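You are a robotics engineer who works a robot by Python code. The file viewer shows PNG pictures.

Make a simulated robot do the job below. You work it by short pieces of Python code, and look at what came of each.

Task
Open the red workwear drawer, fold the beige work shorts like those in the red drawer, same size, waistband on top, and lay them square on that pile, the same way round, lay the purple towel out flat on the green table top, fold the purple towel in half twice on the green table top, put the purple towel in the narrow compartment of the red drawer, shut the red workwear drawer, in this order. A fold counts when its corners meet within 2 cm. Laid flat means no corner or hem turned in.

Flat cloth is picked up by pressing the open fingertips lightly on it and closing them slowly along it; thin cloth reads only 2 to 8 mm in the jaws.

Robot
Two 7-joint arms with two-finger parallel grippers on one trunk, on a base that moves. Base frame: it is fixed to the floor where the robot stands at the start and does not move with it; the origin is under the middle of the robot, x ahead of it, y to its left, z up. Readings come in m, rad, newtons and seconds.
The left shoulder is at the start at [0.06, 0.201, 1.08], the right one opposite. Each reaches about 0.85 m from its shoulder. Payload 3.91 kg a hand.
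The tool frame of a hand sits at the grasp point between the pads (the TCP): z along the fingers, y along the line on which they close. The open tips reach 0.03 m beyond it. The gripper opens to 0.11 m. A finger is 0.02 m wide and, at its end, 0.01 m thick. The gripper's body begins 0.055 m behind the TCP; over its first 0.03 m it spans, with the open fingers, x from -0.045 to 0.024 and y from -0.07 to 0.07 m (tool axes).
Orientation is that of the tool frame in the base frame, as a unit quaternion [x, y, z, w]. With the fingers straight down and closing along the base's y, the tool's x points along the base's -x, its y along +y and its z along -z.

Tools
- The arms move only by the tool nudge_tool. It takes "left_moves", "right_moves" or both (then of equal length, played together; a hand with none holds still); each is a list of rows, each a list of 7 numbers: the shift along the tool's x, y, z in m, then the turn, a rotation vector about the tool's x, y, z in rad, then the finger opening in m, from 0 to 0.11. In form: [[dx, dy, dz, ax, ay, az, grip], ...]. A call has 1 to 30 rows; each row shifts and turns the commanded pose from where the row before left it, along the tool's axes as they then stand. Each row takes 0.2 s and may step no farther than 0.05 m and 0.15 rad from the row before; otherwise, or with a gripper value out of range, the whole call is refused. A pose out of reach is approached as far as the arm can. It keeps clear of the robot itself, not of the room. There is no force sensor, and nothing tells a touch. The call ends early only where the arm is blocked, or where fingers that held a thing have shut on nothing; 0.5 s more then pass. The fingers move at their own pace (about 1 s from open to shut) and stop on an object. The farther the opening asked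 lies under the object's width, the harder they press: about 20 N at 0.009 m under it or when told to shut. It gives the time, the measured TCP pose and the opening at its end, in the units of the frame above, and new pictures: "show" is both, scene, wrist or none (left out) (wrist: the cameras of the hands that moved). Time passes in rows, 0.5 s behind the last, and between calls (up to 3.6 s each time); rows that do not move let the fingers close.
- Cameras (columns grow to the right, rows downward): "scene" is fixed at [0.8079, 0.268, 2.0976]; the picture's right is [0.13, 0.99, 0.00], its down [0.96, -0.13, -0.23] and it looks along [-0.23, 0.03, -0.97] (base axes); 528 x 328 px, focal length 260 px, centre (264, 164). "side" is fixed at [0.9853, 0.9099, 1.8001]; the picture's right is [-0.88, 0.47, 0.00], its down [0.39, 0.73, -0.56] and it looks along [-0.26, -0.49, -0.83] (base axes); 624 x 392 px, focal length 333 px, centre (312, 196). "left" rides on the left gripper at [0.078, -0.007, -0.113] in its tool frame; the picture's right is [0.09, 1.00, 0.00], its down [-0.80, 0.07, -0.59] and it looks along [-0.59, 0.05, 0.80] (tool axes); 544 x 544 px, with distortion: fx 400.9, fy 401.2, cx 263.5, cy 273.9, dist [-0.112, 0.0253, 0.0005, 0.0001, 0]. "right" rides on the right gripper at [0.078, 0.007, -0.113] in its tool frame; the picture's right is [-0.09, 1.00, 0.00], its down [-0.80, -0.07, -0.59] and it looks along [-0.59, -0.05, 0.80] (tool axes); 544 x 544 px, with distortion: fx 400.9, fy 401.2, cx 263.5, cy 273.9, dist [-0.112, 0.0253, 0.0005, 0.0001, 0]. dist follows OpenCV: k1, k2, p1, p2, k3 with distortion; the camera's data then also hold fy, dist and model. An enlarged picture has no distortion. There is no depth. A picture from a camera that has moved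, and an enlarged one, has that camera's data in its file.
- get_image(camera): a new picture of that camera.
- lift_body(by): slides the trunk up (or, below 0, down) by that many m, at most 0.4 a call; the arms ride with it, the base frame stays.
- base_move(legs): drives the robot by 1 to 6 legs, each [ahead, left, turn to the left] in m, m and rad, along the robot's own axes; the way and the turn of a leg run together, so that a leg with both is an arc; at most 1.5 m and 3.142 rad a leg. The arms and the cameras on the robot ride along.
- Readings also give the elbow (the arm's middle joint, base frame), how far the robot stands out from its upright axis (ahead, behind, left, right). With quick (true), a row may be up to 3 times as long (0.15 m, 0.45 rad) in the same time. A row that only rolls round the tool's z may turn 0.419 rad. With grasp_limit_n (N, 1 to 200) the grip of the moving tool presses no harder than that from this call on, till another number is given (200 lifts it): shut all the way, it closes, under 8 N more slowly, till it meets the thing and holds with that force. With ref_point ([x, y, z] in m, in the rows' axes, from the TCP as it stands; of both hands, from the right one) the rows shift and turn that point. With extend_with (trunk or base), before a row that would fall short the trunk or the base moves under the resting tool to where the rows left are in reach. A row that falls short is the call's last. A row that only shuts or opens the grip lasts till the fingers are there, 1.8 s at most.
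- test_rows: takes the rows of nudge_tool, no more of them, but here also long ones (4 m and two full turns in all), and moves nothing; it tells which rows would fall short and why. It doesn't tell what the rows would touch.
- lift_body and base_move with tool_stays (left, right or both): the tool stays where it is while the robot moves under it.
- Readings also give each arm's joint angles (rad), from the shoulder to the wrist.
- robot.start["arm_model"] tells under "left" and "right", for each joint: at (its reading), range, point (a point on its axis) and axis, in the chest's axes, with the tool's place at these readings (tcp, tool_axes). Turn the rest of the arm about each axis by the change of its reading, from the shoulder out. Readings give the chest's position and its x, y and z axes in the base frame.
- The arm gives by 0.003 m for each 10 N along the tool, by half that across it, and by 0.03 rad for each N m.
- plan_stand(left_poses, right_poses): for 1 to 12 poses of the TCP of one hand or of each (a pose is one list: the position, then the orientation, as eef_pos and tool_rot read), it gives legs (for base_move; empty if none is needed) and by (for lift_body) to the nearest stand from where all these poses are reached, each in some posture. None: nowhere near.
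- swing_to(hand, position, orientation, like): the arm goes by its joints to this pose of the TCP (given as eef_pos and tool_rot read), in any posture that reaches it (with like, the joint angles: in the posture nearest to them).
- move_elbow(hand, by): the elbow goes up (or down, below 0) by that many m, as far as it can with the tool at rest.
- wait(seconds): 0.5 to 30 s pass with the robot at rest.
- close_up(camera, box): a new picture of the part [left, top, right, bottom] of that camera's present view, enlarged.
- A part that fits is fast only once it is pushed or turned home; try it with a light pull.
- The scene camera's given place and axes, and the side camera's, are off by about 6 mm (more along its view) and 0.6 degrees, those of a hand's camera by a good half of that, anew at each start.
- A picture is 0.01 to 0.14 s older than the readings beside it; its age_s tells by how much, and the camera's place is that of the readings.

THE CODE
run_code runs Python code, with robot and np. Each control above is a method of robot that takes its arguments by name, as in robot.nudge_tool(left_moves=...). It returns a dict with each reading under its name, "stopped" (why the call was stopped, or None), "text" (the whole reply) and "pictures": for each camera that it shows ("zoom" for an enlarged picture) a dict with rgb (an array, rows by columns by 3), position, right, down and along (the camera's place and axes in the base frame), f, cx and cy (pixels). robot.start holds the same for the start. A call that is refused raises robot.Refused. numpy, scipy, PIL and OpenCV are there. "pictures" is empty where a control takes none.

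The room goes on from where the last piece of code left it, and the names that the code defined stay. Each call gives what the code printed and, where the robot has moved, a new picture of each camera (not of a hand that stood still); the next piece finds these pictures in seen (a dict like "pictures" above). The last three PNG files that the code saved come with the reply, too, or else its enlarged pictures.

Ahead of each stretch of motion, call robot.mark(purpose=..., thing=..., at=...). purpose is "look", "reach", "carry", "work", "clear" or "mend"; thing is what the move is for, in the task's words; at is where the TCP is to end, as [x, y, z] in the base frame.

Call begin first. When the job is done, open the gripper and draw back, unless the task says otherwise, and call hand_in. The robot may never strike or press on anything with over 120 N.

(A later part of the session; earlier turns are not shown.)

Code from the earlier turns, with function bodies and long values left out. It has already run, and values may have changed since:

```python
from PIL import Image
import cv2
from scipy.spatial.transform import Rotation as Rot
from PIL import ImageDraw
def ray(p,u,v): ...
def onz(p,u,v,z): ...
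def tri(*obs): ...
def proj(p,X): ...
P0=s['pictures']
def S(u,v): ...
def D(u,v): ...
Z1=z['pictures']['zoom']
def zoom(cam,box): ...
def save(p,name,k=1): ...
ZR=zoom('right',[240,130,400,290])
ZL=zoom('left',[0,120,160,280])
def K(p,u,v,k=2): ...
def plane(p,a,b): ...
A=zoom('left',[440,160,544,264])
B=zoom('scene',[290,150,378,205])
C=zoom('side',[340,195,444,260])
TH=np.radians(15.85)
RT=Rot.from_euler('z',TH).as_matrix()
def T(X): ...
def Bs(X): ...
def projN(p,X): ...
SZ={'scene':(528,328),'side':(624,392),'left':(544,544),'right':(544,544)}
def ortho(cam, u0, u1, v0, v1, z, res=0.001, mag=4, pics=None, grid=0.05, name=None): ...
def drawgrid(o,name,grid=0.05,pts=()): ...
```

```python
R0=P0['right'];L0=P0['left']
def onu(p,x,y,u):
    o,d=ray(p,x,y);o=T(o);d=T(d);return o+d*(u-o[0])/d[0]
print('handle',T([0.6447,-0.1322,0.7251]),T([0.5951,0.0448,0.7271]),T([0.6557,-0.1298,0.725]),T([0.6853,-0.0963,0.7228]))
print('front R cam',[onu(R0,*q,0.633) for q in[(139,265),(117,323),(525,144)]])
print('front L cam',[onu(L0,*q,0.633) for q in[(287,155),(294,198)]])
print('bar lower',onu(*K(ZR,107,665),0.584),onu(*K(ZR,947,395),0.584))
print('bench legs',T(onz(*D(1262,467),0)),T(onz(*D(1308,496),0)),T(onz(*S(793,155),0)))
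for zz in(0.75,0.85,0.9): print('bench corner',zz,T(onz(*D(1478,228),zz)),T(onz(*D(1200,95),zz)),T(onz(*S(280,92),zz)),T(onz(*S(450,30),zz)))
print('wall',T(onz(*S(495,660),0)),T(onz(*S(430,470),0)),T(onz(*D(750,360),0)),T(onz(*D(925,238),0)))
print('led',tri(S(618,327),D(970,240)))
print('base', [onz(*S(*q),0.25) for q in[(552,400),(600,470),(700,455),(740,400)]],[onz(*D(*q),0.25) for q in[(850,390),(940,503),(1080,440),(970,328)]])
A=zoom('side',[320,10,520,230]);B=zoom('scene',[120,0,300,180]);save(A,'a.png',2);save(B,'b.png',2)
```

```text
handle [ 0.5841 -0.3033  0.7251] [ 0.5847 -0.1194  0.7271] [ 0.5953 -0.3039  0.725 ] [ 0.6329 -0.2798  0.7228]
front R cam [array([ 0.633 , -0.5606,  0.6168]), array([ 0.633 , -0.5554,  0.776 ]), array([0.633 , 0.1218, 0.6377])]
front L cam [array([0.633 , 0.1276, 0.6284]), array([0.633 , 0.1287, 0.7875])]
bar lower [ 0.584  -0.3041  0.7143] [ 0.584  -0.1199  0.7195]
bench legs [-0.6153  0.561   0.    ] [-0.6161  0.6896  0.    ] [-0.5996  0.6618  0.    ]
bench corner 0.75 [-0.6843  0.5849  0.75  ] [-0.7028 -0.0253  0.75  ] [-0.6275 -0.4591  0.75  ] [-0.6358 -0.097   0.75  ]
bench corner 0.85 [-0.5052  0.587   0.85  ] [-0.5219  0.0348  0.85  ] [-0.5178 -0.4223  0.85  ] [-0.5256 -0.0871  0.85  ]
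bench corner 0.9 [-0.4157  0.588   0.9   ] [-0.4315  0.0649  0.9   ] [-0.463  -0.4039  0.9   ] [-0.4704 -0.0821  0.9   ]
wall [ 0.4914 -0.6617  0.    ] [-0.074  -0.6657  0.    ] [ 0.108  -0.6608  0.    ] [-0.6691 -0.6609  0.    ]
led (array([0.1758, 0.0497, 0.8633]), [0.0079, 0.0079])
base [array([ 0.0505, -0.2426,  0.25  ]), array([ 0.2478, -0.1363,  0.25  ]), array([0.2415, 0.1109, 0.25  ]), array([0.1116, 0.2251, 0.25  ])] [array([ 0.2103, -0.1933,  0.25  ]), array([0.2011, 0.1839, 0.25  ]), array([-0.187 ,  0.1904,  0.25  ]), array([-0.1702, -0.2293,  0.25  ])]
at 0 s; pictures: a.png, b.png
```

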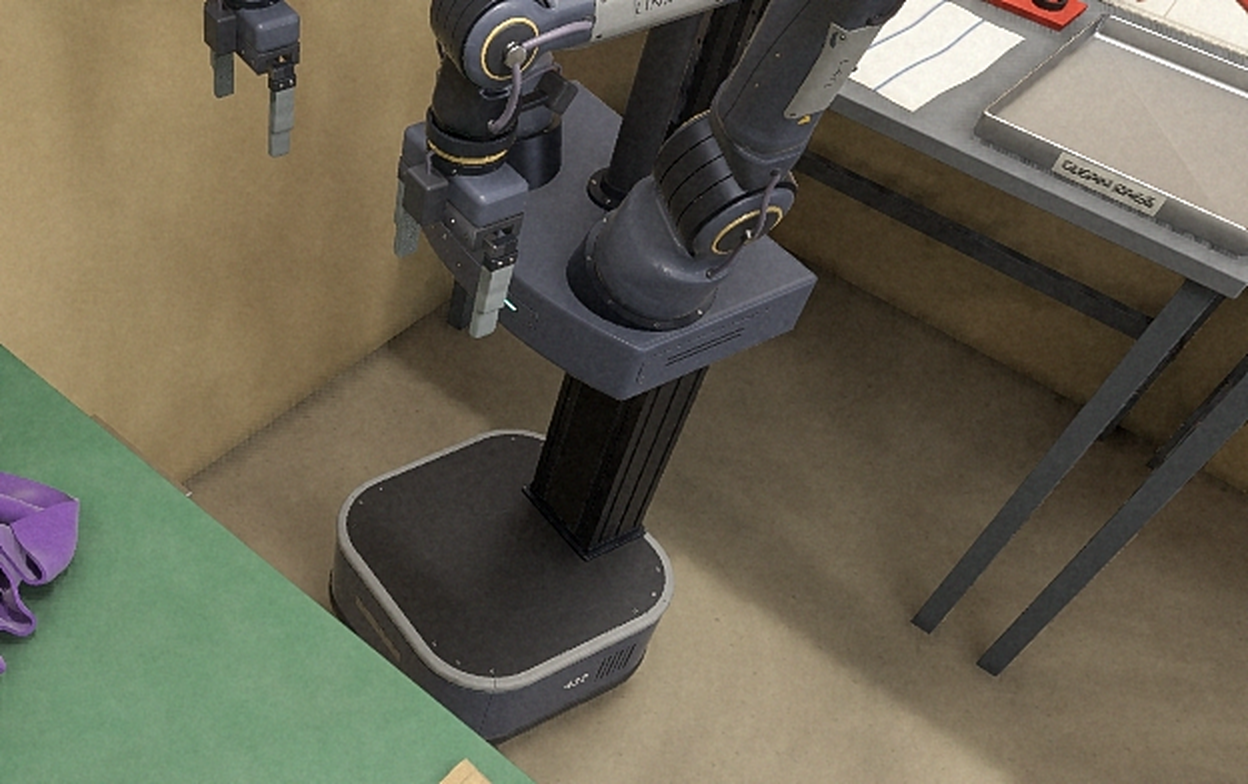

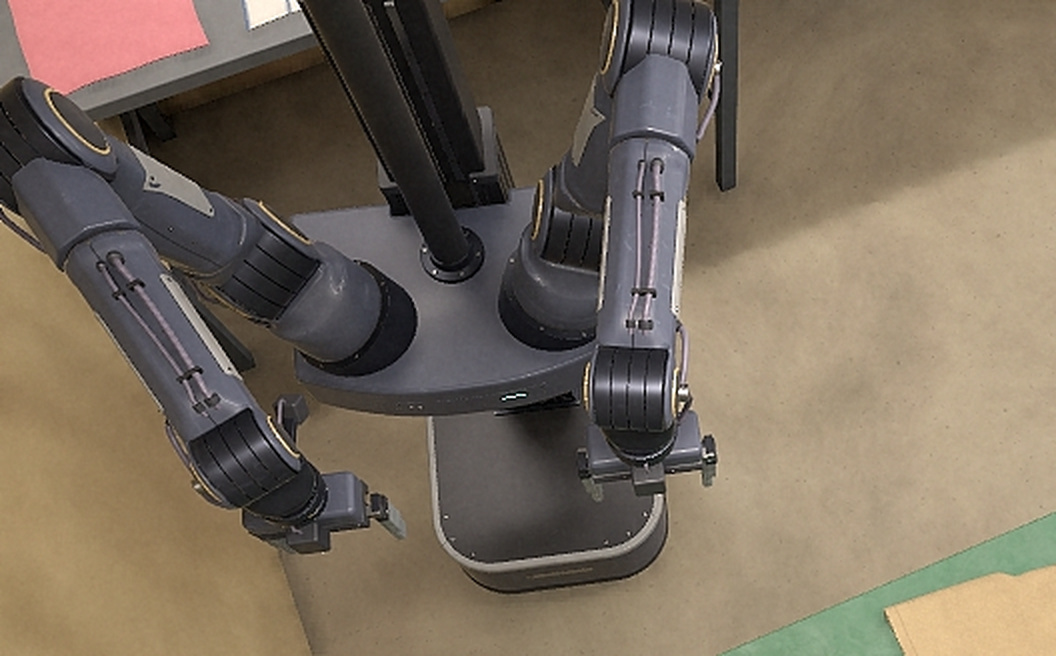

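```python
from scipy.optimize import least_squares
AM=robot.start['arm_model']
def fk(h,q):
    m=AM[h];R=np.eye(3);t=np.zeros(3);pts=[]
    for i in range(7):
        p=np.array(m['point'][i]);a=np.array(m['axis'][i]);a=a/np.linalg.norm(a)
        pts.append(R@p+t)
        Ri=Rot.from_rotvec(a*(q[i]-m['at'][i])).as_matrix()
        t=R@(p-Ri@p)+t;R=R@Ri
    return R@np.array(m['tcp'])+t,R@np.array(m['tool_axes']).T,pts
def ik(h,p,R,q0,w=0.02):
    rg=np.array(AM[h]['range']);q0=np.clip(q0,rg[:,0]+.021,rg[:,1]-.021)
    def f(q,w,qr):
        a,b,_=fk(h,q);return np.r_[(a-p)*3,Rot.from_matrix(b@R.T).as_rotvec(),w*(q-qr)]
    r=least_squares(f,q0,bounds=(rg[:,0]+.02,rg[:,1]-.02),args=(w,q0))
    r=least_squares(f,r.x,bounds=(rg[:,0]+.02,rg[:,1]-.02),args=(0.002,r.x))
    return r.x,np.linalg.norm(r.fun[:6])
# tool orientation in table frame: yaw (about z, 0 = closing along v), then lean of the fingers toward direction ldir (deg, 0=+u, 90=+v)
R_DOWN=np.diag([-1.,1,-1])
def ori(yaw=0,lean=0,ldir=0):
    a=np.radians(ldir);ax=np.array([np.sin(a),-np.cos(a),0])
    return Rot.from_rotvec(ax*np.radians(lean)).as_matrix()@Rot.from_euler('z',yaw,degrees=True).as_matrix()@R_DOWN
print(ori(0,45,0)[:,2],ori(90,45,0))
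def chk(h,stand,poses,q0=None,verbose=True):
    # stand: u,v,heading(deg),chest z ; poses in table frame
    Rb=Rot.from_euler('z',stand[2],degrees=True).as_matrix();c=np.array([stand[0],stand[1],stand[3]])
    q=np.array(AM[h]['at']) if q0 is None else np.array(q0)
    for p,R in poses:
        q,e=ik(h,Rb.T@(np.array(p)-c),Rb.T@R,q)
        pts=fk(h,q)[2]
        if verbose: print('  ',np.round(p,3),'err %.3f'%e,np.round(q,2),'elbow',np.round(Rb@pts[3]+c,2),'wrist(chest)',np.round(pts[5],2))
    return q
for stand in[(0.1,0.3,0,1.08),(0.05,0.35,-15.85,1.08),(0.1,0.4,-15.85,1.08),(-0.1,0.2,0,1.08)]:
  for yaw in(90,-90):
    print(stand,yaw)
    chk('right',stand,[([0.5,-0.2,0.9],ori(yaw/2,25))]+[([u,-0.21,0.73],ori(yaw,45)) for u in(0.58,0.38,0.18,0.1)])
```

```text
[ 0.7071  0.     -0.7071] [[-0.     -0.7071  0.7071]
 [-1.      0.      0.    ]
 [-0.     -0.7071 -0.7071]]
(0.1, 0.3, 0, 1.08) 90
   [ 0.5 -0.2  0.9] err 0.000 [ 1.2   0.46  0.48  1.85 -0.32  0.34 -1.41] elbow [ 0.21 -0.14  1.32] wrist(chest) [ 0.31 -0.5   0.01]
   [ 0.58 -0.21  0.73] err 0.000 [ 1.27  1.1   0.52  1.56 -0.96 -0.15 -1.89] elbow [ 0.25 -0.22  1.12] wrist(chest) [ 0.34 -0.51 -0.21]
   [ 0.38 -0.21  0.73] err 0.000 [ 1.67  0.96  0.38  1.9  -1.44 -0.45 -1.7 ] elbow [ 0.13 -0.23  1.17] wrist(chest) [ 0.14 -0.51 -0.21]
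   [ 0.18 -0.21  0.73] err 0.000 [ 1.95  0.92  0.07  1.86 -1.92 -0.86 -1.56] elbow [ 0.06 -0.21  1.19] wrist(chest) [-0.06 -0.51 -0.21]
   [ 0.1  -0.21  0.73] err 0.000 [ 2.06  0.96 -0.03  1.73 -2.06 -1.02 -1.52] elbow [ 0.03 -0.2   1.18] wrist(chest) [-0.14 -0.51 -0.21]
(0.1, 0.3, 0, 1.08) -90
   [ 0.5 -0.2  0.9] err 0.000 [ 0.81  0.42 -0.03  1.85  0.33  0.35 -0.4 ] elbow [ 0.25 -0.1   1.34] wrist(chest) [ 0.31 -0.5   0.01]
   [ 0.58 -0.21  0.73] err 0.000 [ 1.4   1.19  0.75  1.56  0.35 -0.08 -0.21] elbow [ 0.21 -0.24  1.09] wrist(chest) [ 0.34 -0.51 -0.21]
   [ 0.38 -0.21  0.73] err 0.000 [ 2.04  1.21  0.9   1.9   0.14  0.01 -0.43] elbow [ 0.02 -0.21  1.1 ] wrist(chest) [ 0.14 -0.51 -0.21]
   [ 0.18 -0.21  0.73] err 0.000 [ 2.23  0.98  0.42  1.86  0.92  0.64 -1.38] elbow [-0.01 -0.17  1.18] wrist(chest) [-0.06 -0.51 -0.21]
   [ 0.1  -0.21  0.73] err 0.000 [ 2.23  0.97  0.2   1.73  0.9   0.89 -1.42] elbow [-0.01 -0.17  1.18] wrist(chest) [-0.14 -0.51 -0.21]
(0.05, 0.35, -15.85, 1.08) 90
   [ 0.5 -0.2  0.9] err 0.000 [ 0.64  0.75  0.3   1.4  -0.39  0.56 -1.31] elbow [ 0.17 -0.12  1.26] wrist(chest) [ 0.5  -0.43  0.01]
   [ 0.58 -0.21  0.73] err 0.000 [ 0.89  1.38  0.7   1.07 -0.79  0.22 -2.19] elbow [ 0.18 -0.17  1.05] wrist(chest) [ 0.52 -0.43 -0.21]
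   [ 0.38 -0.21  0.73] err 0.000 [ 1.42  1.21  0.78  1.63 -0.89  0.07 -2.34] elbow [ 0.   -0.19  1.08] wrist(chest) [ 0.33 -0.49 -0.21]
   [ 0.18 -0.21  0.73] err 0.000 [ 2.11  1.35  1.1   1.79 -0.86  0.4  -2.85] elbow [-0.19 -0.09  1.05] wrist(chest) [ 0.14 -0.54 -0.21]
   [ 0.1  -0.21  0.73] err 0.081 [ 2.23  1.34  1.12  1.75 -0.79  0.53 -2.98] elbow [-0.22 -0.07  1.06] wrist(chest) [ 0.09 -0.57 -0.2 ]
(0.05, 0.35, -15.85, 1.08) -90
   [ 0.5 -0.2  0.9] err 0.000 [ 0.4   0.74 -0.07  1.4   0.08  0.53 -0.07] elbow [ 0.21 -0.08  1.29] wrist(chest) [ 0.5  -0.43  0.01]
   [ 0.58 -0.21  0.73] err 0.000 [0.74 1.3  0.38 1.07 0.39 0.18 0.04] elbow [ 0.22 -0.15  1.09] wrist(chest) [ 0.52 -0.43 -0.21]
   [ 0.38 -0.21  0.73] err 0.000 [ 1.38  1.18  0.71  1.63  0.18  0.05 -0.21] elbow [ 0.02 -0.2   1.1 ] wrist(chest) [ 0.33 -0.49 -0.21]
   [ 0.18 -0.21  0.73] err 0.000 [ 1.96  1.14  0.82  1.79  0.07  0.29 -0.48] elbow [-0.15 -0.13  1.12] wrist(chest) [ 0.14 -0.54 -0.21]
   [ 0.1  -0.21  0.73] err 0.000 [ 2.15  1.13  0.83  1.75  0.04  0.46 -0.58] elbow [-0.19 -0.09  1.13] wrist(chest) [ 0.06 -0.56 -0.21]
(0.1, 0.4, -15.85, 1.08) 90
   [ 0.5 -0.2  0.9] err 0.000 [ 0.8   0.72  0.35  1.39 -0.31  0.6  -1.52] elbow [ 0.19 -0.08  1.26] wrist(chest) [ 0.47 -0.49  0.01]
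   [ 0.58 -0.21  0.73] err 0.000 [ 1.04  1.38  0.79  1.07 -0.64  0.31 -2.47] elbow [ 0.18 -0.14  1.04] wrist(chest) [ 0.49 -0.5  -0.21]
   [ 0.38 -0.21  0.73] err 0.000 [ 1.61  1.28  0.95  1.53 -0.69  0.28 -2.7 ] elbow [-0.   -0.13  1.06] wrist(chest) [ 0.3  -0.55 -0.21]
   [ 0.18 -0.21  0.73] err 0.000 [ 2.19  1.44  1.25  1.6  -0.85  0.67 -2.98] elbow [-0.16 -0.02  1.03] wrist(chest) [ 0.1  -0.6  -0.21]
   [ 0.1  -0.21  0.73] err 0.039 [ 2.23  2.04  2.04  1.47 -1.56  1.45 -2.9 ] elbow [-0.12  0.08  0.85] wrist(chest) [ 0.03 -0.64 -0.2 ]
(0.1, 0.4, -15.85, 1.08) -90
   [ 0.5 -0.2  0.9] err 0.000 [ 0.55  0.7  -0.05  1.39  0.16  0.59 -0.26] elbow [ 0.23 -0.05  1.28] wrist(chest) [ 0.47 -0.49  0.01]
   [ 0.58 -0.21  0.73] err 0.000 [ 0.85  1.26  0.35  1.07  0.54  0.29 -0.16] elbow [ 0.23 -0.12  1.1 ] wrist(chest) [ 0.49 -0.5  -0.21]
   [ 0.38 -0.21  0.73] err 0.000 [ 1.44  1.12  0.63  1.53  0.45  0.25 -0.5 ] elbow [ 0.05 -0.14  1.12] wrist(chest) [ 0.3  -0.55 -0.21]
   [ 0.18 -0.21  0.73] err 0.000 [ 1.9   1.06  0.65  1.6   0.39  0.54 -0.74] elbow [-0.08 -0.09  1.14] wrist(chest) [ 0.1  -0.6  -0.21]
   [ 0.1  -0.21  0.73] err 0.000 [ 2.03  1.06  0.61  1.52  0.35  0.71 -0.8 ] elbow [-0.11 -0.07  1.15] wrist(chest) [ 0.03 -0.63 -0.21]
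(-0.1, 0.2, 0, 1.08) 90
   [ 0.5 -0.2  0.9] err 0.000 [ 0.46  0.76  0.12  1.41 -0.46  0.48 -0.9 ] elbow [ 0.17 -0.18  1.28] wrist(chest) [ 0.51 -0.4   0.01]
   [ 0.58 -0.21  0.73] err 0.000 [ 0.6   1.29  0.18  1.07 -0.98 -0.05 -1.35] elbow [ 0.23 -0.21  1.11] wrist(chest) [ 0.54 -0.41 -0.21]
   [ 0.38 -0.21  0.73] err 0.000 [ 0.68  1.03 -0.1   1.81 -0.65 -0.62 -1.7 ] elbow [ 0.18 -0.23  1.18] wrist(chest) [ 0.34 -0.41 -0.21]
   [ 0.18 -0.21  0.73] err 0.000 [ 1.04  1.   -0.27  2.18 -0.95 -1.04 -1.89] elbow [ 0.1  -0.29  1.17] wrist(chest) [ 0.14 -0.41 -0.21]
   [ 0.1  -0.21  0.73] err 0.000 [ 1.22  1.03 -0.39  2.21 -1.16 -1.17 -1.95] elbow [ 0.06 -0.32  1.15] wrist(chest) [ 0.06 -0.41 -0.21]
(-0.1, 0.2, 0, 1.08) -90
   [ 0.5 -0.2  0.9] err 0.000 [ 0.24  0.77 -0.23  1.41  0.04  0.45  0.31] elbow [ 0.19 -0.14  1.29] wrist(chest) [ 0.51 -0.4   0.01]
   [ 0.58 -0.21  0.73] err 0.000 [ 0.65  1.3   0.28  1.07  0.21 -0.03  0.52] elbow [ 0.22 -0.22  1.1 ] wrist(chest) [ 0.54 -0.41 -0.21]
   [ 0.38 -0.21  0.73] err 0.000 [ 1.18  1.12  0.53  1.81 -0.18 -0.4   0.52] elbow [ 0.08 -0.32  1.12] wrist(chest) [ 0.34 -0.41 -0.21]
   [ 0.18 -0.21  0.73] err 0.000 [ 1.82  1.11  0.58  2.18 -0.7  -0.45  0.5 ] elbow [-0.12 -0.33  1.12] wrist(chest) [ 0.14 -0.41 -0.21]
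   [ 0.1  -0.21  0.73] err 0.000 [ 2.2   1.17  0.66  2.21 -1.05 -0.28  0.55] elbow [-0.23 -0.28  1.12] wrist(chest) [ 0.06 -0.41 -0.21]
at 0 s; pictures: none, as the robot has not moved
```

```python
from scipy.interpolate import PchipInterpolator
from scipy.spatial.transform import Slerp
ST=dict(robot.start); CMD={}; GR={'left':0.11,'right':0.11}
def meas(h): return T(ST[h+'_eef_pos']), RT.T@Rot.from_quat(ST[h+'_tool_rot']).as_matrix()
def sync(hs=('left','right')):
    for h in hs: CMD[h]=meas(h)
sync()
def stand():
    x,y,a=ST['robot x, y, heading'];t=T([x,y,0]);return t[0],t[1],np.degrees(a-TH),ST['chest position'][2]
def upd(r,quiet=False):
    for k,v in r.items():
        if k!='pictures': ST[k]=v
    if r.get('stopped'): print('STOPPED:',r['stopped'],'|',r['text'][:400])
    if not quiet: rep()
    return r
def rep():
    print('t',ST['time'],'stand',np.round(stand(),3))
    for h in('left','right'):
        p,R=meas(h);c=CMD[h]
        print(' ',h,p,'err mm',np.round((p-c[0])*1000,1),'rot err %.3f'%Rot.from_matrix(R@c[1].T).magnitude(),'grip',ST[h+'_gripper_width'],'q',np.round(ST[h+'_joint angles'],2),'elb',np.round(T(ST[h+'_elbow']),2))
def mark(purpose,thing,at): robot.mark(purpose=purpose,thing=thing,at=[float(x) for x in Bs(at)])
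def plan(left=None,right=None,v=0.2,w=0.6,ease=True,lin=False):
    W={h:k for h,k in(('left',left),('right',right)) if k}
    n=len(next(iter(W.values())));Ks={}
    for h,k in W.items():
        ps=[CMD[h][0]];Rs=[CMD[h][1]];gs=[GR[h]]
        for wp in k:
            wp=list(wp)+[None]*(3-len(wp))
            ps.append(ps[-1] if wp[0] is None else np.array(wp[0],float));Rs.append(Rs[-1] if wp[1] is None else wp[1]);gs.append(gs[-1] if wp[2] is None else wp[2])
        Ks[h]=(np.array(ps),Rot.from_matrix(np.array(Rs)),np.array(gs))
    vs=np.broadcast_to(v,(n,))
    dur=[max(max(np.linalg.norm(p[i+1]-p[i])/vs[i],(R[i].inv()*R[i+1]).magnitude()/w,0.02) for p,R,g in Ks.values()) for i in range(n)]
    t=np.r_[0,np.cumsum(dur)];Tt=t[-1]
    ta=min(0.4,Tt) if ease else 0
    N=max(1,int(np.ceil((Tt+ta)/0.2)))
    while True:
        x=np.arange(1,N+1)/N*(Tt+ta)
        if ta>0: ss=np.where(x<ta,x*x/(2*ta),np.where(x>Tt,Tt-(Tt+ta-x)**2/(2*ta),x-ta/2))
        else: ss=x
        ss=np.clip(ss,0,Tt);rows={};ok=True;poses={}
        for h,(p,R,g) in Ks.items():
            pp=np.stack([np.interp(ss,t,p[:,j]) for j in range(3)],1) if (lin or n==1) else PchipInterpolator(t,p)(ss)
            RR=Slerp(t,R)(ss).as_matrix();gg=np.interp(ss,t,g)
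            p0,R0=CMD[h];rr=[]
            for a,b,c in zip(pp,RR,gg):
                d=R0.T@(a-p0);r=Rot.from_matrix(R0.T@b).as_rotvec()
                if np.linalg.norm(d)>0.0495 or np.linalg.norm(r)>0.148: ok=False
                rr.append([*map(float,d),*map(float,r),float(np.clip(c,0,0.11))]);p0,R0=a,b
            rows[h]=rr;poses[h]=list(zip(pp,RR,gg))
        if ok: return rows,poses
        N+=1
def test(left=None,right=None,**k):
    rows,_=plan(left,right,**k);n=len(next(iter(rows.values())))
    if n>30:
        rows,poses=plan(left,right,**k);idx=np.unique(np.linspace(0,n-1,30).round().astype(int));rows={}
        for h in poses:
            p0,R0=CMD[h];rr=[]
            for i in idx:
                a,b,c=poses[h][i];rr.append([*map(float,R0.T@(a-p0)),*map(float,Rot.from_matrix(R0.T@b).as_rotvec()),float(c)]);p0,R0=a,b
            rows[h]=rr
    r=robot.test_rows(**{h+'_moves':x for h,x in rows.items()});print(n,'rows:',r['text'][:700]);return r
def run(rows,poses,quiet=False,**kw):
    n=len(next(iter(rows.values())));nc=int(np.ceil(n/30));cuts=np.linspace(0,n,nc+1).round().astype(int)
    for a,b in zip(cuts[:-1],cuts[1:]):
        r=robot.nudge_tool(**{h+'_moves':x[a:b] for h,x in rows.items()},**kw)
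        for h in rows: CMD[h]=poses[h][b-1][:2];GR[h]=float(poses[h][b-1][2])
        upd(r,True)
        if r.get('stopped'):
            rep();sync(list(rows));raise RuntimeError('stopped')
    if not quiet: rep()
    return r
def go(left=None,right=None,v=0.2,w=0.6,ease=True,lin=False,quiet=False,**kw):
    rows,poses=plan(left,right,v,w,ease,lin);return run(rows,poses,quiet,**kw)
def grip(left=None,right=None,**kw):
    a={}
    for h,g in(('left',left),('right',right)):
        if g is not None: a[h+'_moves']=[[0,0,0,0,0,0,g]];GR[h]=g
    return upd(robot.nudge_tool(**a,**kw))
def leg(frm,to):
    a=np.radians(frm[2]);th=np.radians(to[2]-frm[2]);d=np.array([to[0]-frm[0],to[1]-frm[1]])
    d=np.array([[np.cos(a),np.sin(a)],[-np.sin(a),np.cos(a)]])@d
    if abs(th)>1e-4: d=np.linalg.solve(np.array([[np.sin(th),np.cos(th)-1],[1-np.cos(th),np.sin(th)]])/th,d)
    return [float(d[0]),float(d[1]),float(th)]
def drive(*tos,**kw):
    cur=stand();legs=[]
    for to in tos: legs.append(leg(cur,to));cur=to
    r=upd(robot.base_move(legs=legs,**kw),True);sync();rep();return r
def lift(by,**kw):
    r=upd(robot.lift_body(by=by,**kw),True);sync();rep();return r
HB=np.array([0.590,-0.212,0.721]);RH=ori(-90,45)
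PRE=HB-RH[:,2]*0.075
mark('reach','red workwear drawer',PRE)
drive((0.0,0.28,0))
wp=[(PRE+[-0.04,0.03,0.09],ori(-80,38),0.05),(PRE,RH,0.045)]
test(right=wp)
```

```text
t 2.3 stand [0.001 0.279 0.193 1.08 ]
  left [0.429  0.5243 1.1454] err mm [0. 0. 0.] rot err 0.000 grip 0.1101 q [-0.14  0.2   0.    1.57 -0.35  1.43  0.2 ] elb [0.12 0.59 1.39]
  right [0.4315 0.1759 1.1125] err mm [0. 0. 0.] rot err 0.000 grip 0.1101 q [-0.64  0.38 -0.27  1.61 -0.23  1.3   0.46] elb [0.16 0.04 1.4 ]
18 rows: every row is in reach
at 2 s; pictures: scene, right, left, side
```

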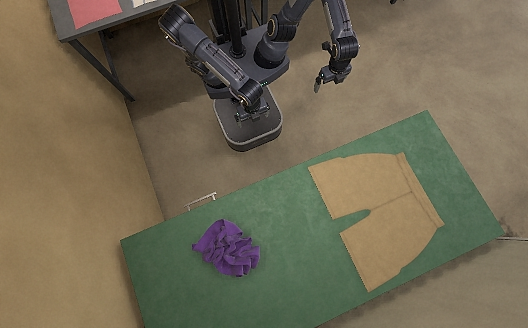

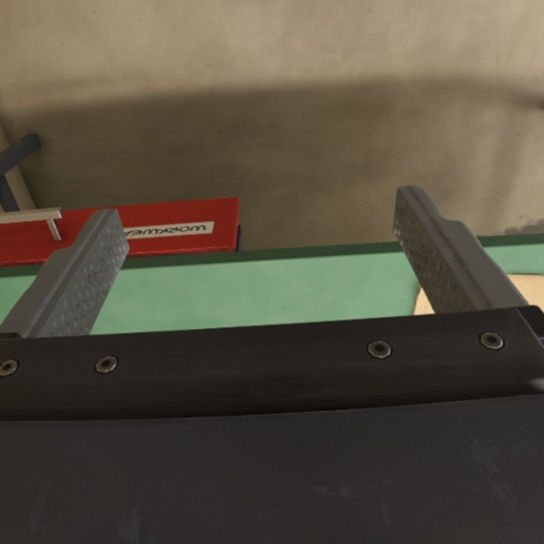

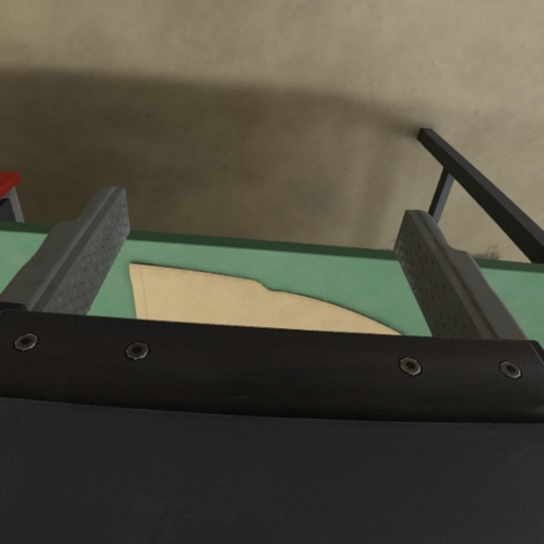

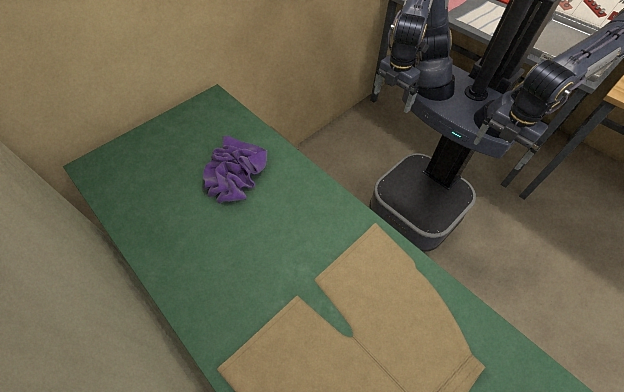

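```python
A0=None
L1=zoom('left',[85,215,185,315]);R1=zoom('right',[10,170,110,270]);save(L1,'a.png',2);save(R1,'b.png',2)
```

```text
at 2 s; pictures: a.png, b.png
```

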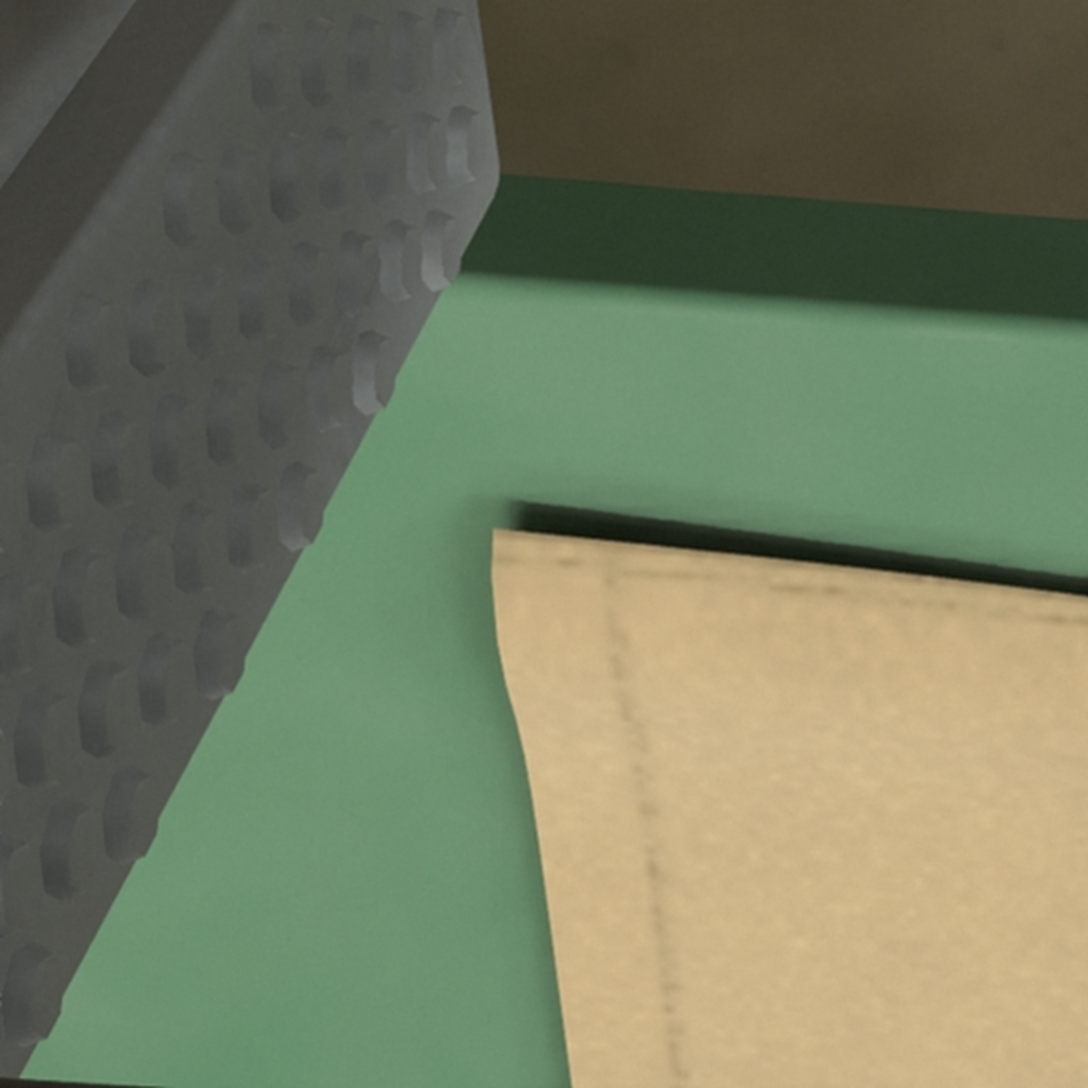

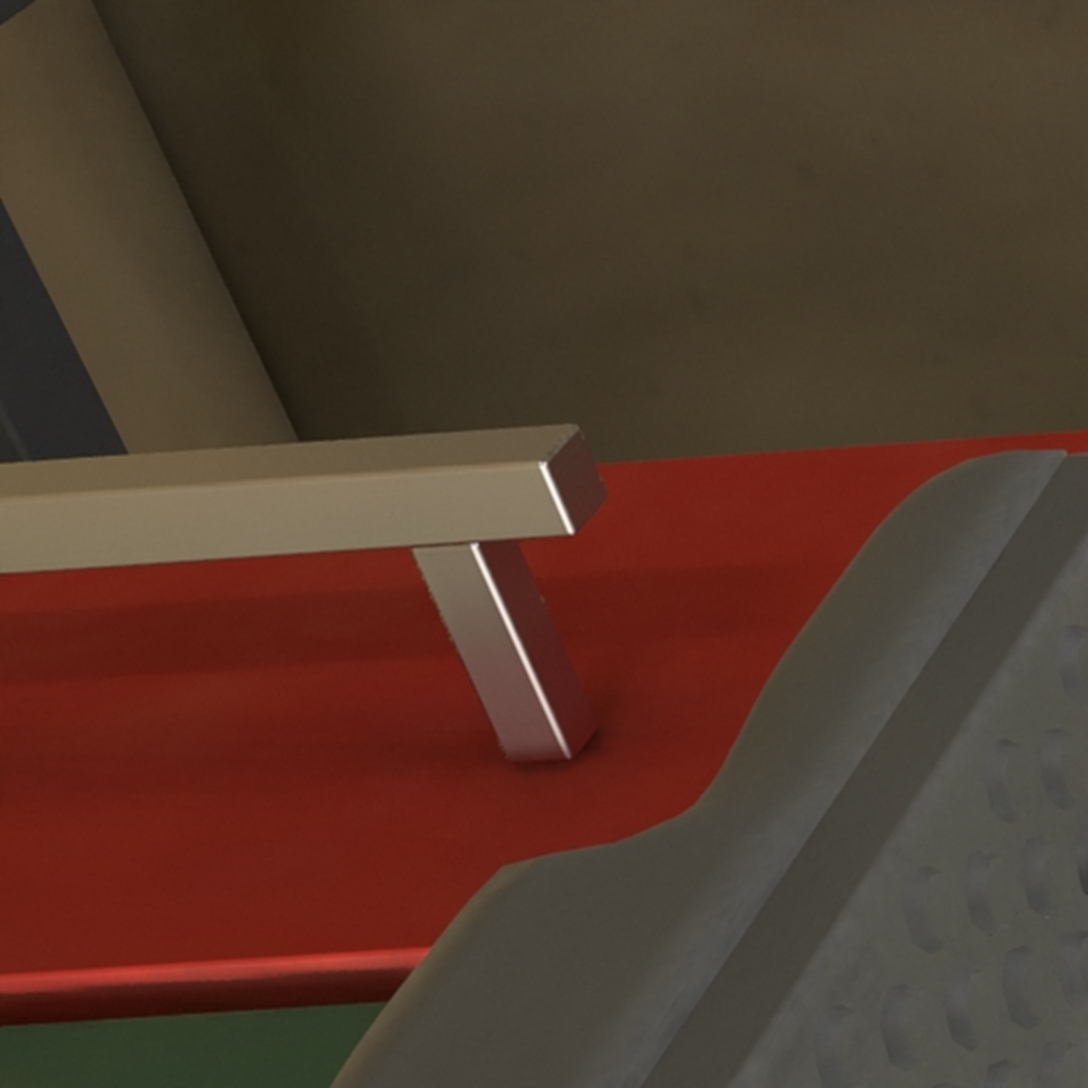

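```python
x,e=tri(K(R1,542,463),K(ZR,959,418));print(T(x),e)
x,e=tri(K(R1,542,463),K(ZR,959,418),K(ZL,790,438));print(T(x),e)
x,e=tri(K(L1,494,529),(L0,489.3,204.3));print(T(x),e)
for zz in (0.82,0.825,0.83): print(T(onz(*K(L1,494,529),zz)),T(onz(*K(L1,700,295),zz)))
go(right=wp)
```

```text
[ 0.5777 -0.1217  0.7411] [0.0004, 0.0004]
[ 0.5804 -0.1202  0.7358] [0.0043, 0.0009, 0.0049]
[0.6658 0.3661 0.8248] [0.0005, 0.0005]
[0.67   0.3644 0.82  ] [0.6324 0.3935 0.82  ]
[0.6663 0.3662 0.825 ] [0.6291 0.3949 0.825 ]
[0.6627 0.3679 0.83  ] [0.6259 0.3963 0.83  ]
t 6.8 stand [0.001 0.279 0.193 1.08 ]
  left [0.429  0.5222 1.1458] err mm [ 0.  -2.1  0.4] rot err 0.002 grip 0.1101 q [-0.14  0.2   0.    1.57 -0.35  1.43  0.2 ] elb [0.12 0.59 1.39]
  right [ 0.5368 -0.2126  0.7746] err mm [-0.1 -0.6  0.6] rot err 0.003 grip 0.0453 q [ 1.23  1.1   0.72  1.53  0.86 -0.11 -0.55] elb [ 0.16 -0.24  1.13]
at 7 s; pictures: scene, right, side
```

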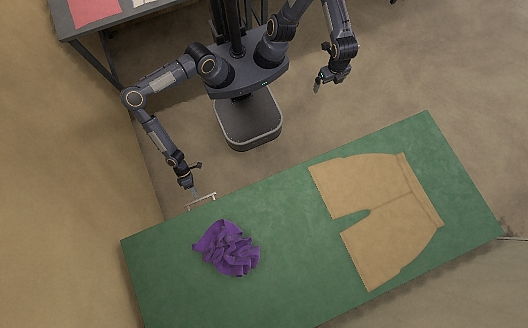

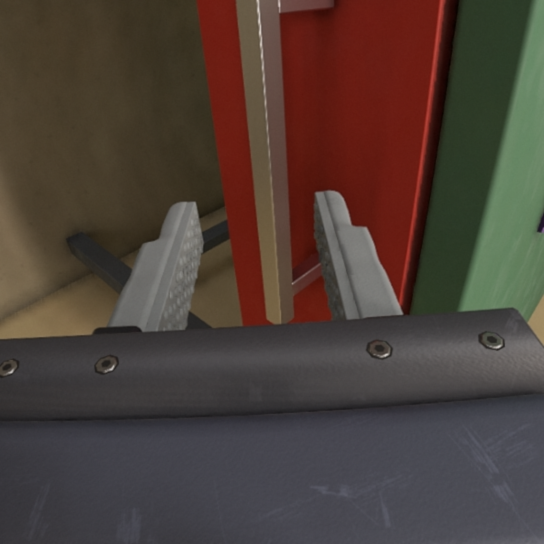

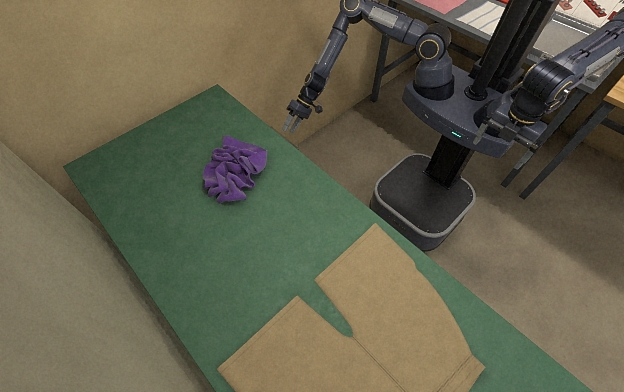

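```python
R2=zoom('right',[225,220,345,340]);R3=zoom('right',[225,0,345,120]);save(R2,'a.png',2);save(R3,'b.png',2)
R2full=seen['right']
S2=zoom('scene',[150,160,238,215]);save(S2,'c.png',2)
```

```text
at 7 s; pictures: a.png, b.png, c.png
```

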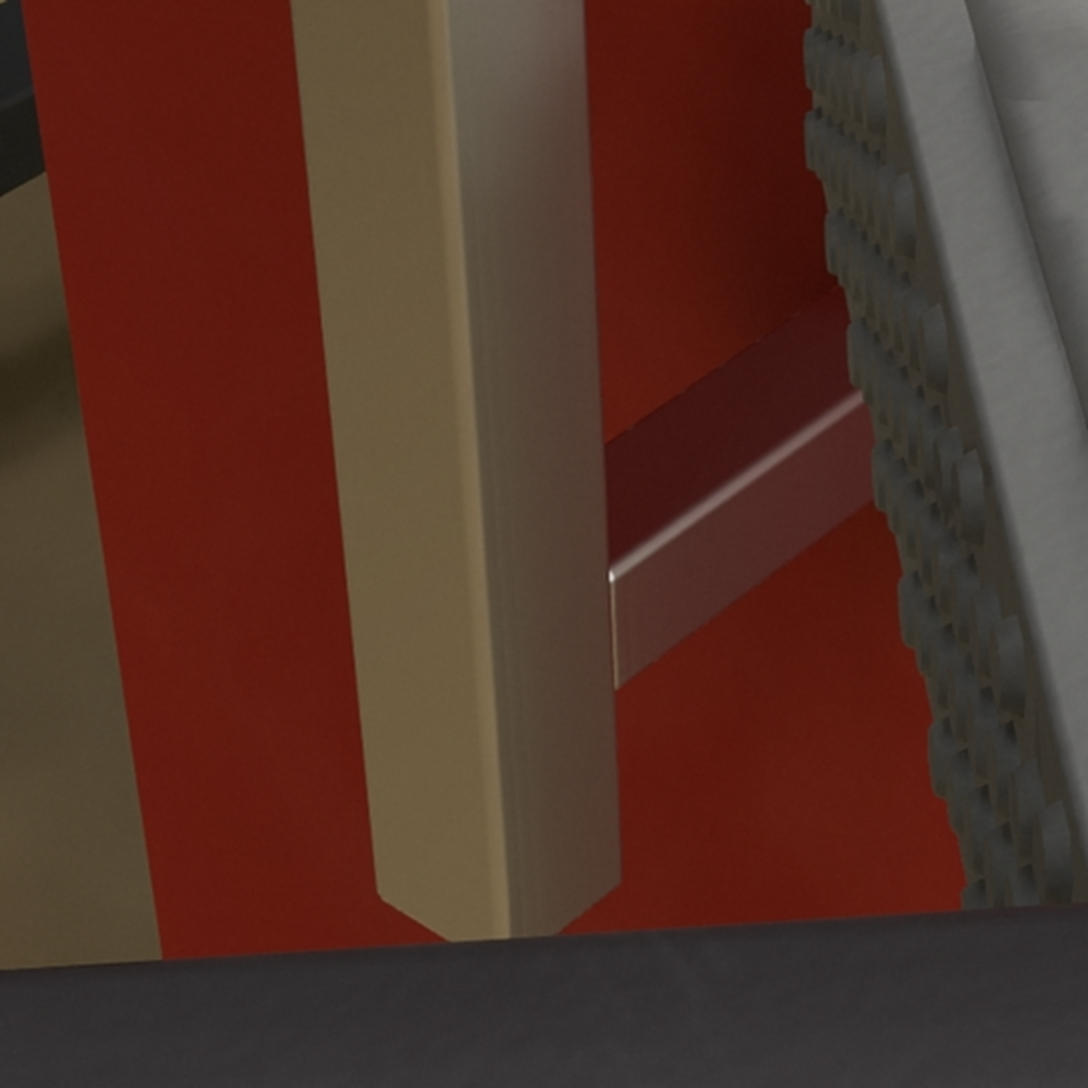

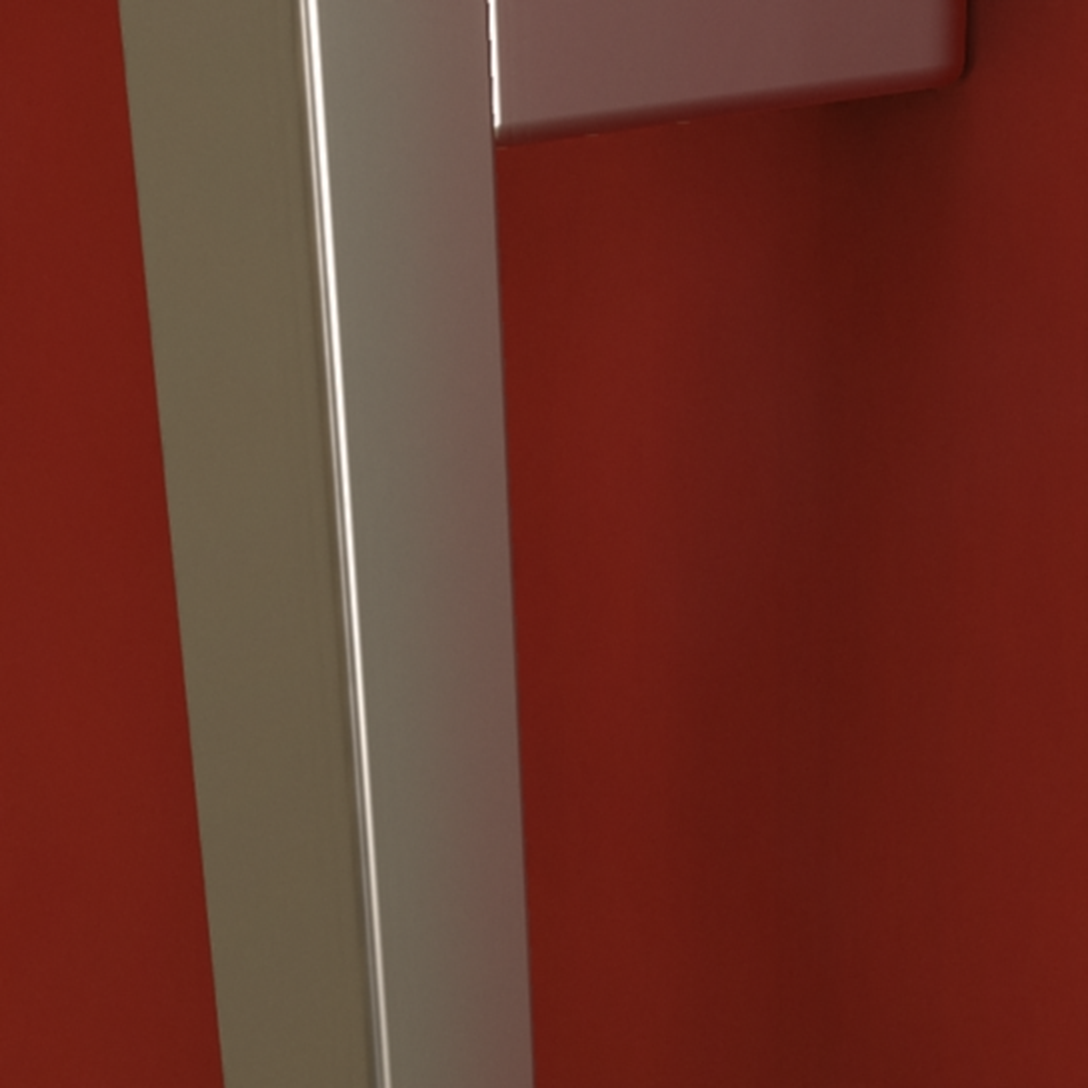

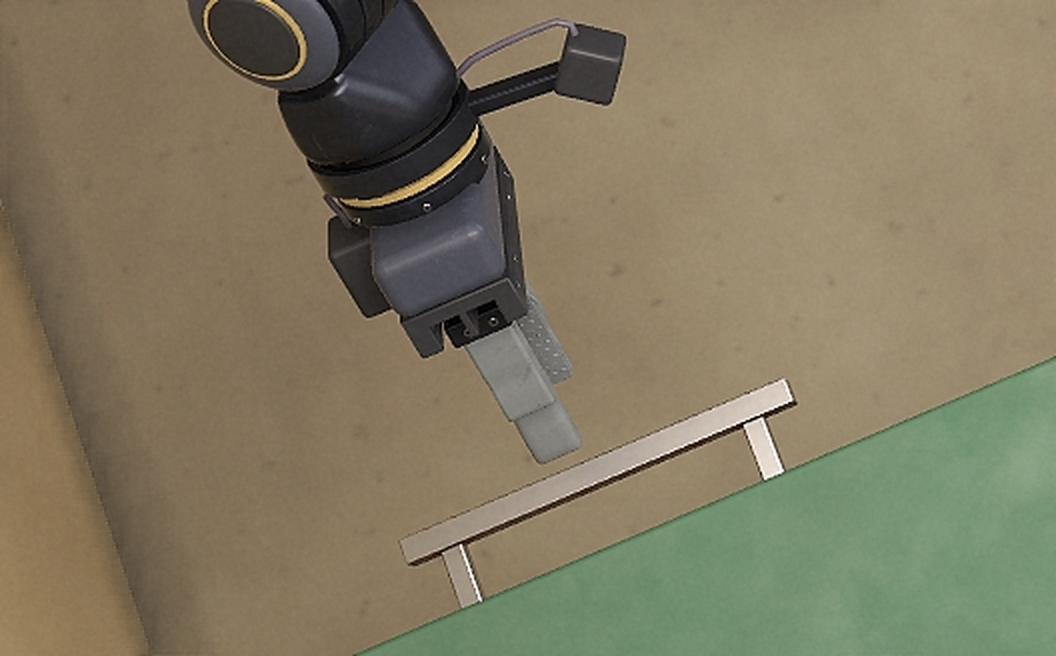

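```python
B=zoom('scene',[290,150,378,205])
def corr(p,c):
    M=np.stack([p['right'],p['down'],p['along']],1);U,_,Vt=np.linalg.svd(M);M=U@Vt
    M2=M@Rot.from_rotvec(c[3:]).as_matrix();q=dict(p);q['position']=np.array(p['position'])+M@c[:3]
    q['right'],q['down'],q['along']=M2.T;return q
OBS=[] # name, cam, pic, u, v, sigma(rad)
def ob(n,cam,k,sg=0.0012): OBS.append((n,cam,k[0],k[1],k[2],sg))
for n,l in {'RTB':[('right',ZR,126,733),('left',ZL,86,616),('scene',Z1,243,405),('right',R2,621,885)],
 'RBF':[('right',ZR,107,665),('left',ZL,83,551),('right',R2,378,895)],
 'RTF':[('right',ZR,110,691),('left',ZL,61,573),('scene',Z1,234,387)],
 'LTF':[('right',ZR,959,418),('left',ZL,790,438),('scene',Z1,587,236),('right',R1,542,463)],
 'LTB':[('right',ZR,967,465),('right',R1,573,534),('scene',Z1,598,259)],
 'LPB':[('right',ZR,881,648),('right',R1,506,760),('right',R3,965,75)],
 'LPF':[('right',ZR,849,507),('right',R1,413,549),('right',R3,497,143)],
 'RPB':[('right',ZR,286,830),('left',ZL,267,729)],
 'RPF':[('right',ZR,235,702),('left',ZL,187,602),('right',R2,611,574)],
 'SC':[('left',L1,494,529),('scene',B,214,203),('side',C,427,337)]}.items():
    for cam,p,u,v in l: ob(n,cam,K(p,u,v))
ob('SC','left',(L0,489.3,204.3),0.002)
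KN={}
p,R=meas('right');KN['tip1']=Bs(p+R@[0,0.0226+0.008,0.029]);ob('tip1','scene',K(S2,561,455),0.0015)
for n,a,b in [('tnr',(361,721),(544,210)),('hni',(1001,659),(787,699)),('hfi',(1018,700),(744,740)),('hfo',(1107,877),(543,922)),('wn',(1212,457),(1214,918)),('cr',(1112,634),(879,840))]:
    ob(n,'scene',S(*a),0.003);ob(n,'side',D(*b),0.003)
FLAT=['SC','hni','hfi','hfo','wn','cr']
CAMS=['scene','side','left','right'];CAL={c:np.zeros(6) for c in CAMS}
def ba():
    names=sorted({o[0] for o in OBS}-set(KN))
    x0=np.r_[np.zeros(24),np.concatenate([tri(*[(o[2],o[3],o[4]) for o in OBS if o[0]==n])[0] for n in names])]
    def f(x):
        c={k:x[6*i:6*i+6] for i,k in enumerate(CAMS)};X=dict(zip(names,x[24:].reshape(-1,3)));X.update(KN);r=[]
        for n,cam,p,u,v,sg in OBS:
            r+=list((proj(corr(p,c[cam]),X[n])-[u,v])/p['f']/sg)
        for k in CAMS:
            g=1 if k in('scene','side') else 0.55
            r+=list(c[k]/(g*np.array([.004,.004,.007,.006,.006,.006])))
        zs=np.array([X[n][2] for n in FLAT]);r+=list((zs-zs.mean())/0.0015)
        r.append((X['RTF'][2]-X['LTF'][2])/0.0005)
        return np.array(r)
    s_=least_squares(f,x0,loss='soft_l1',x_scale=0.005)
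    for i,k in enumerate(CAMS): CAL[k]=s_.x[6*i:6*i+6];print(k,np.round(CAL[k]*1000,1))
    X=dict(zip(names,s_.x[24:].reshape(-1,3)));cov=np.linalg.inv(s_.jac.T@s_.jac);sd_=np.sqrt(np.diag(cov))[24:].reshape(-1,3)
    for n,e in zip(names,sd_): print(n,T(X[n]),np.round(e*1000,1))
    print('rms',np.sqrt(np.mean(s_.fun**2)),'max',np.abs(s_.fun).max());return X
X=ba()
```

```text
scene [ 1.5 -1.6 -2.8  4.3  3.6  5.4]
side [ 0.6  0.8  0.4 -2.   1.6  0.2]
left [-2.5  1.7 -1.3 -1.6 -2.   1.8]
right [ 0.5  0.8 -0.1 -0.5  7.2 -2.7]
LPB [ 0.6265 -0.142   0.74  ] [1.6 1.1 2.4]
LPF [ 0.5926 -0.1419  0.7391] [1.6 1.1 2.5]
LTB [ 0.5915 -0.1179  0.74  ] [1.6 1.2 2.5]
LTF [ 0.5804 -0.1176  0.7402] [1.4 1.2 2.4]
RBF [ 0.5792 -0.2973  0.7282] [1.5 1.4 2.3]
RPB [ 0.6268 -0.2734  0.7379] [1.8 1.4 2.8]
RPF [ 0.5919 -0.2729  0.7388] [1.5 1.3 2.3]
RTB [ 0.5899 -0.2968  0.7402] [1.4 1.3 2.3]
RTF [ 0.5792 -0.2964  0.7401] [1.5 1.3 2.4]
SC [0.6673 0.3626 0.8273] [2.  1.3 2.6]
cr [0.986  0.5451 0.8272] [3.5 3.1 3.3]
hfi [1.0178 0.3603 0.8271] [3.4 3.8 3.3]
hfo [1.2983 0.3586 0.8274] [4.  3.6 3.3]
hni [0.9486 0.3615 0.8274] [3.3 3.1 3.3]
tnr [ 0.6308 -0.6014  0.8261] [ 3.8  9.4 13.7]
wn [0.791  0.8407 0.8276] [4.2 3.7 3.3]
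rms 0.40011318646421795 max 2.177937532663529
at 7 s; pictures: 051_zoom.png
```

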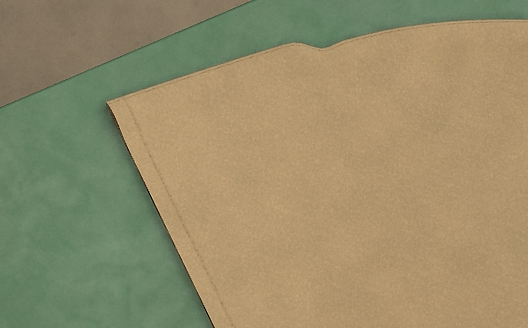

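```python
def C_(p,cam): return corr(p,CAL[cam])
HB=np.array([0.5855,-0.207,0.734]);G=HB-RH[:,2]*0.008
mark('reach','red workwear drawer',G)
go(right=[(HB-RH[:,2]*0.042,RH,0.036),(G,RH,0.036)],v=0.08)
grip(right=0.0)
PD=np.array([-1,0.005,0])
if ST['right_gripper_width']>0.009:
    mark('work','red workwear drawer',G+PD*0.28)
    go(right=[(G+PD*0.28,)],v=0.12)
```

```text
t 8.8 stand [0.001 0.279 0.193 1.08 ]
  left [0.4291 0.5223 1.1458] err mm [ 0.1 -2.   0.4] rot err 0.002 grip 0.1101 q [-0.14  0.2   0.    1.57 -0.35  1.43  0.2 ] elb [0.12 0.59 1.39]
  right [ 0.5792 -0.2071  0.7408] err mm [-0.7 -0.1  1.1] rot err 0.004 grip 0.0363 q [ 1.09  1.2   0.62  1.35  0.89 -0.07 -0.54] elb [ 0.2  -0.23  1.1 ]
t 9.6 stand [0.001 0.279 0.193 1.08 ]
  left [0.4292 0.5223 1.1457] err mm [ 0.2 -1.9  0.3] rot err 0.002 grip 0.1101 q [-0.14  0.2   0.    1.57 -0.35  1.43  0.2 ] elb [0.12 0.59 1.39]
  right [ 0.5793 -0.2073  0.7409] err mm [-0.5 -0.3  1.2] rot err 0.008 grip 0.0168 q [ 1.08  1.2   0.61  1.34  0.9  -0.06 -0.53] elb [ 0.21 -0.23  1.1 ]
t 12.8 stand [0.001 0.279 0.193 1.079]
  left [0.429  0.5226 1.1456] err mm [ 0.  -1.7  0.2] rot err 0.002 grip 0.1101 q [-0.14  0.2   0.    1.57 -0.35  1.44  0.2 ] elb [0.13 0.58 1.39]
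  right [ 0.299  -0.2053  0.7409] err mm [-0.8  0.3  1.2] rot err 0.010 grip 0.0168 q [ 2.03  1.22  0.95  1.98  0.52 -0.1  -0.79] elb [-0.08 -0.23  1.09]
at 13 s; pictures: scene, right, side
```

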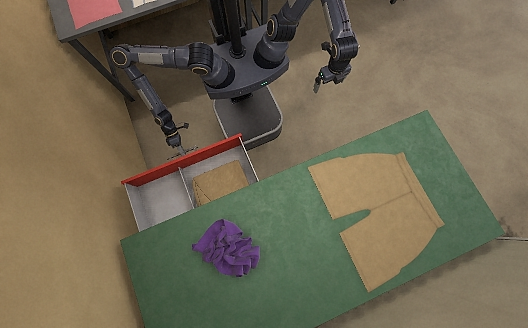

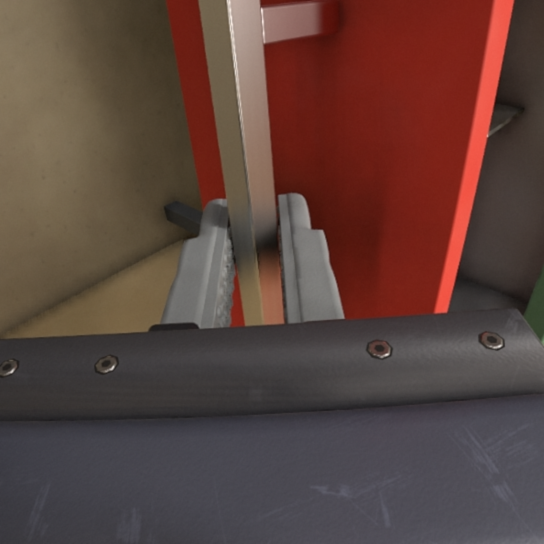

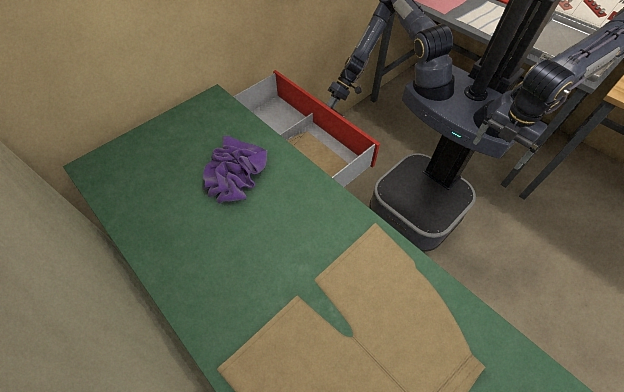

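```python
_zoom=zoom
def zoom(cam,box):
    p=C_(_zoom(cam,box),cam);return p
P0c={c:C_(P0[c],c) for c in('scene','side')}
A=zoom('scene',[115,125,275,235]);Bq=zoom('side',[225,60,400,195]);save(A,'a.png',3);save(Bq,'b.png',2)
test(right=[(G+PD*0.45,)])
```

```text
7 rows: every row is in reach
at 13 s; pictures: scene, side, a.png, b.png
```

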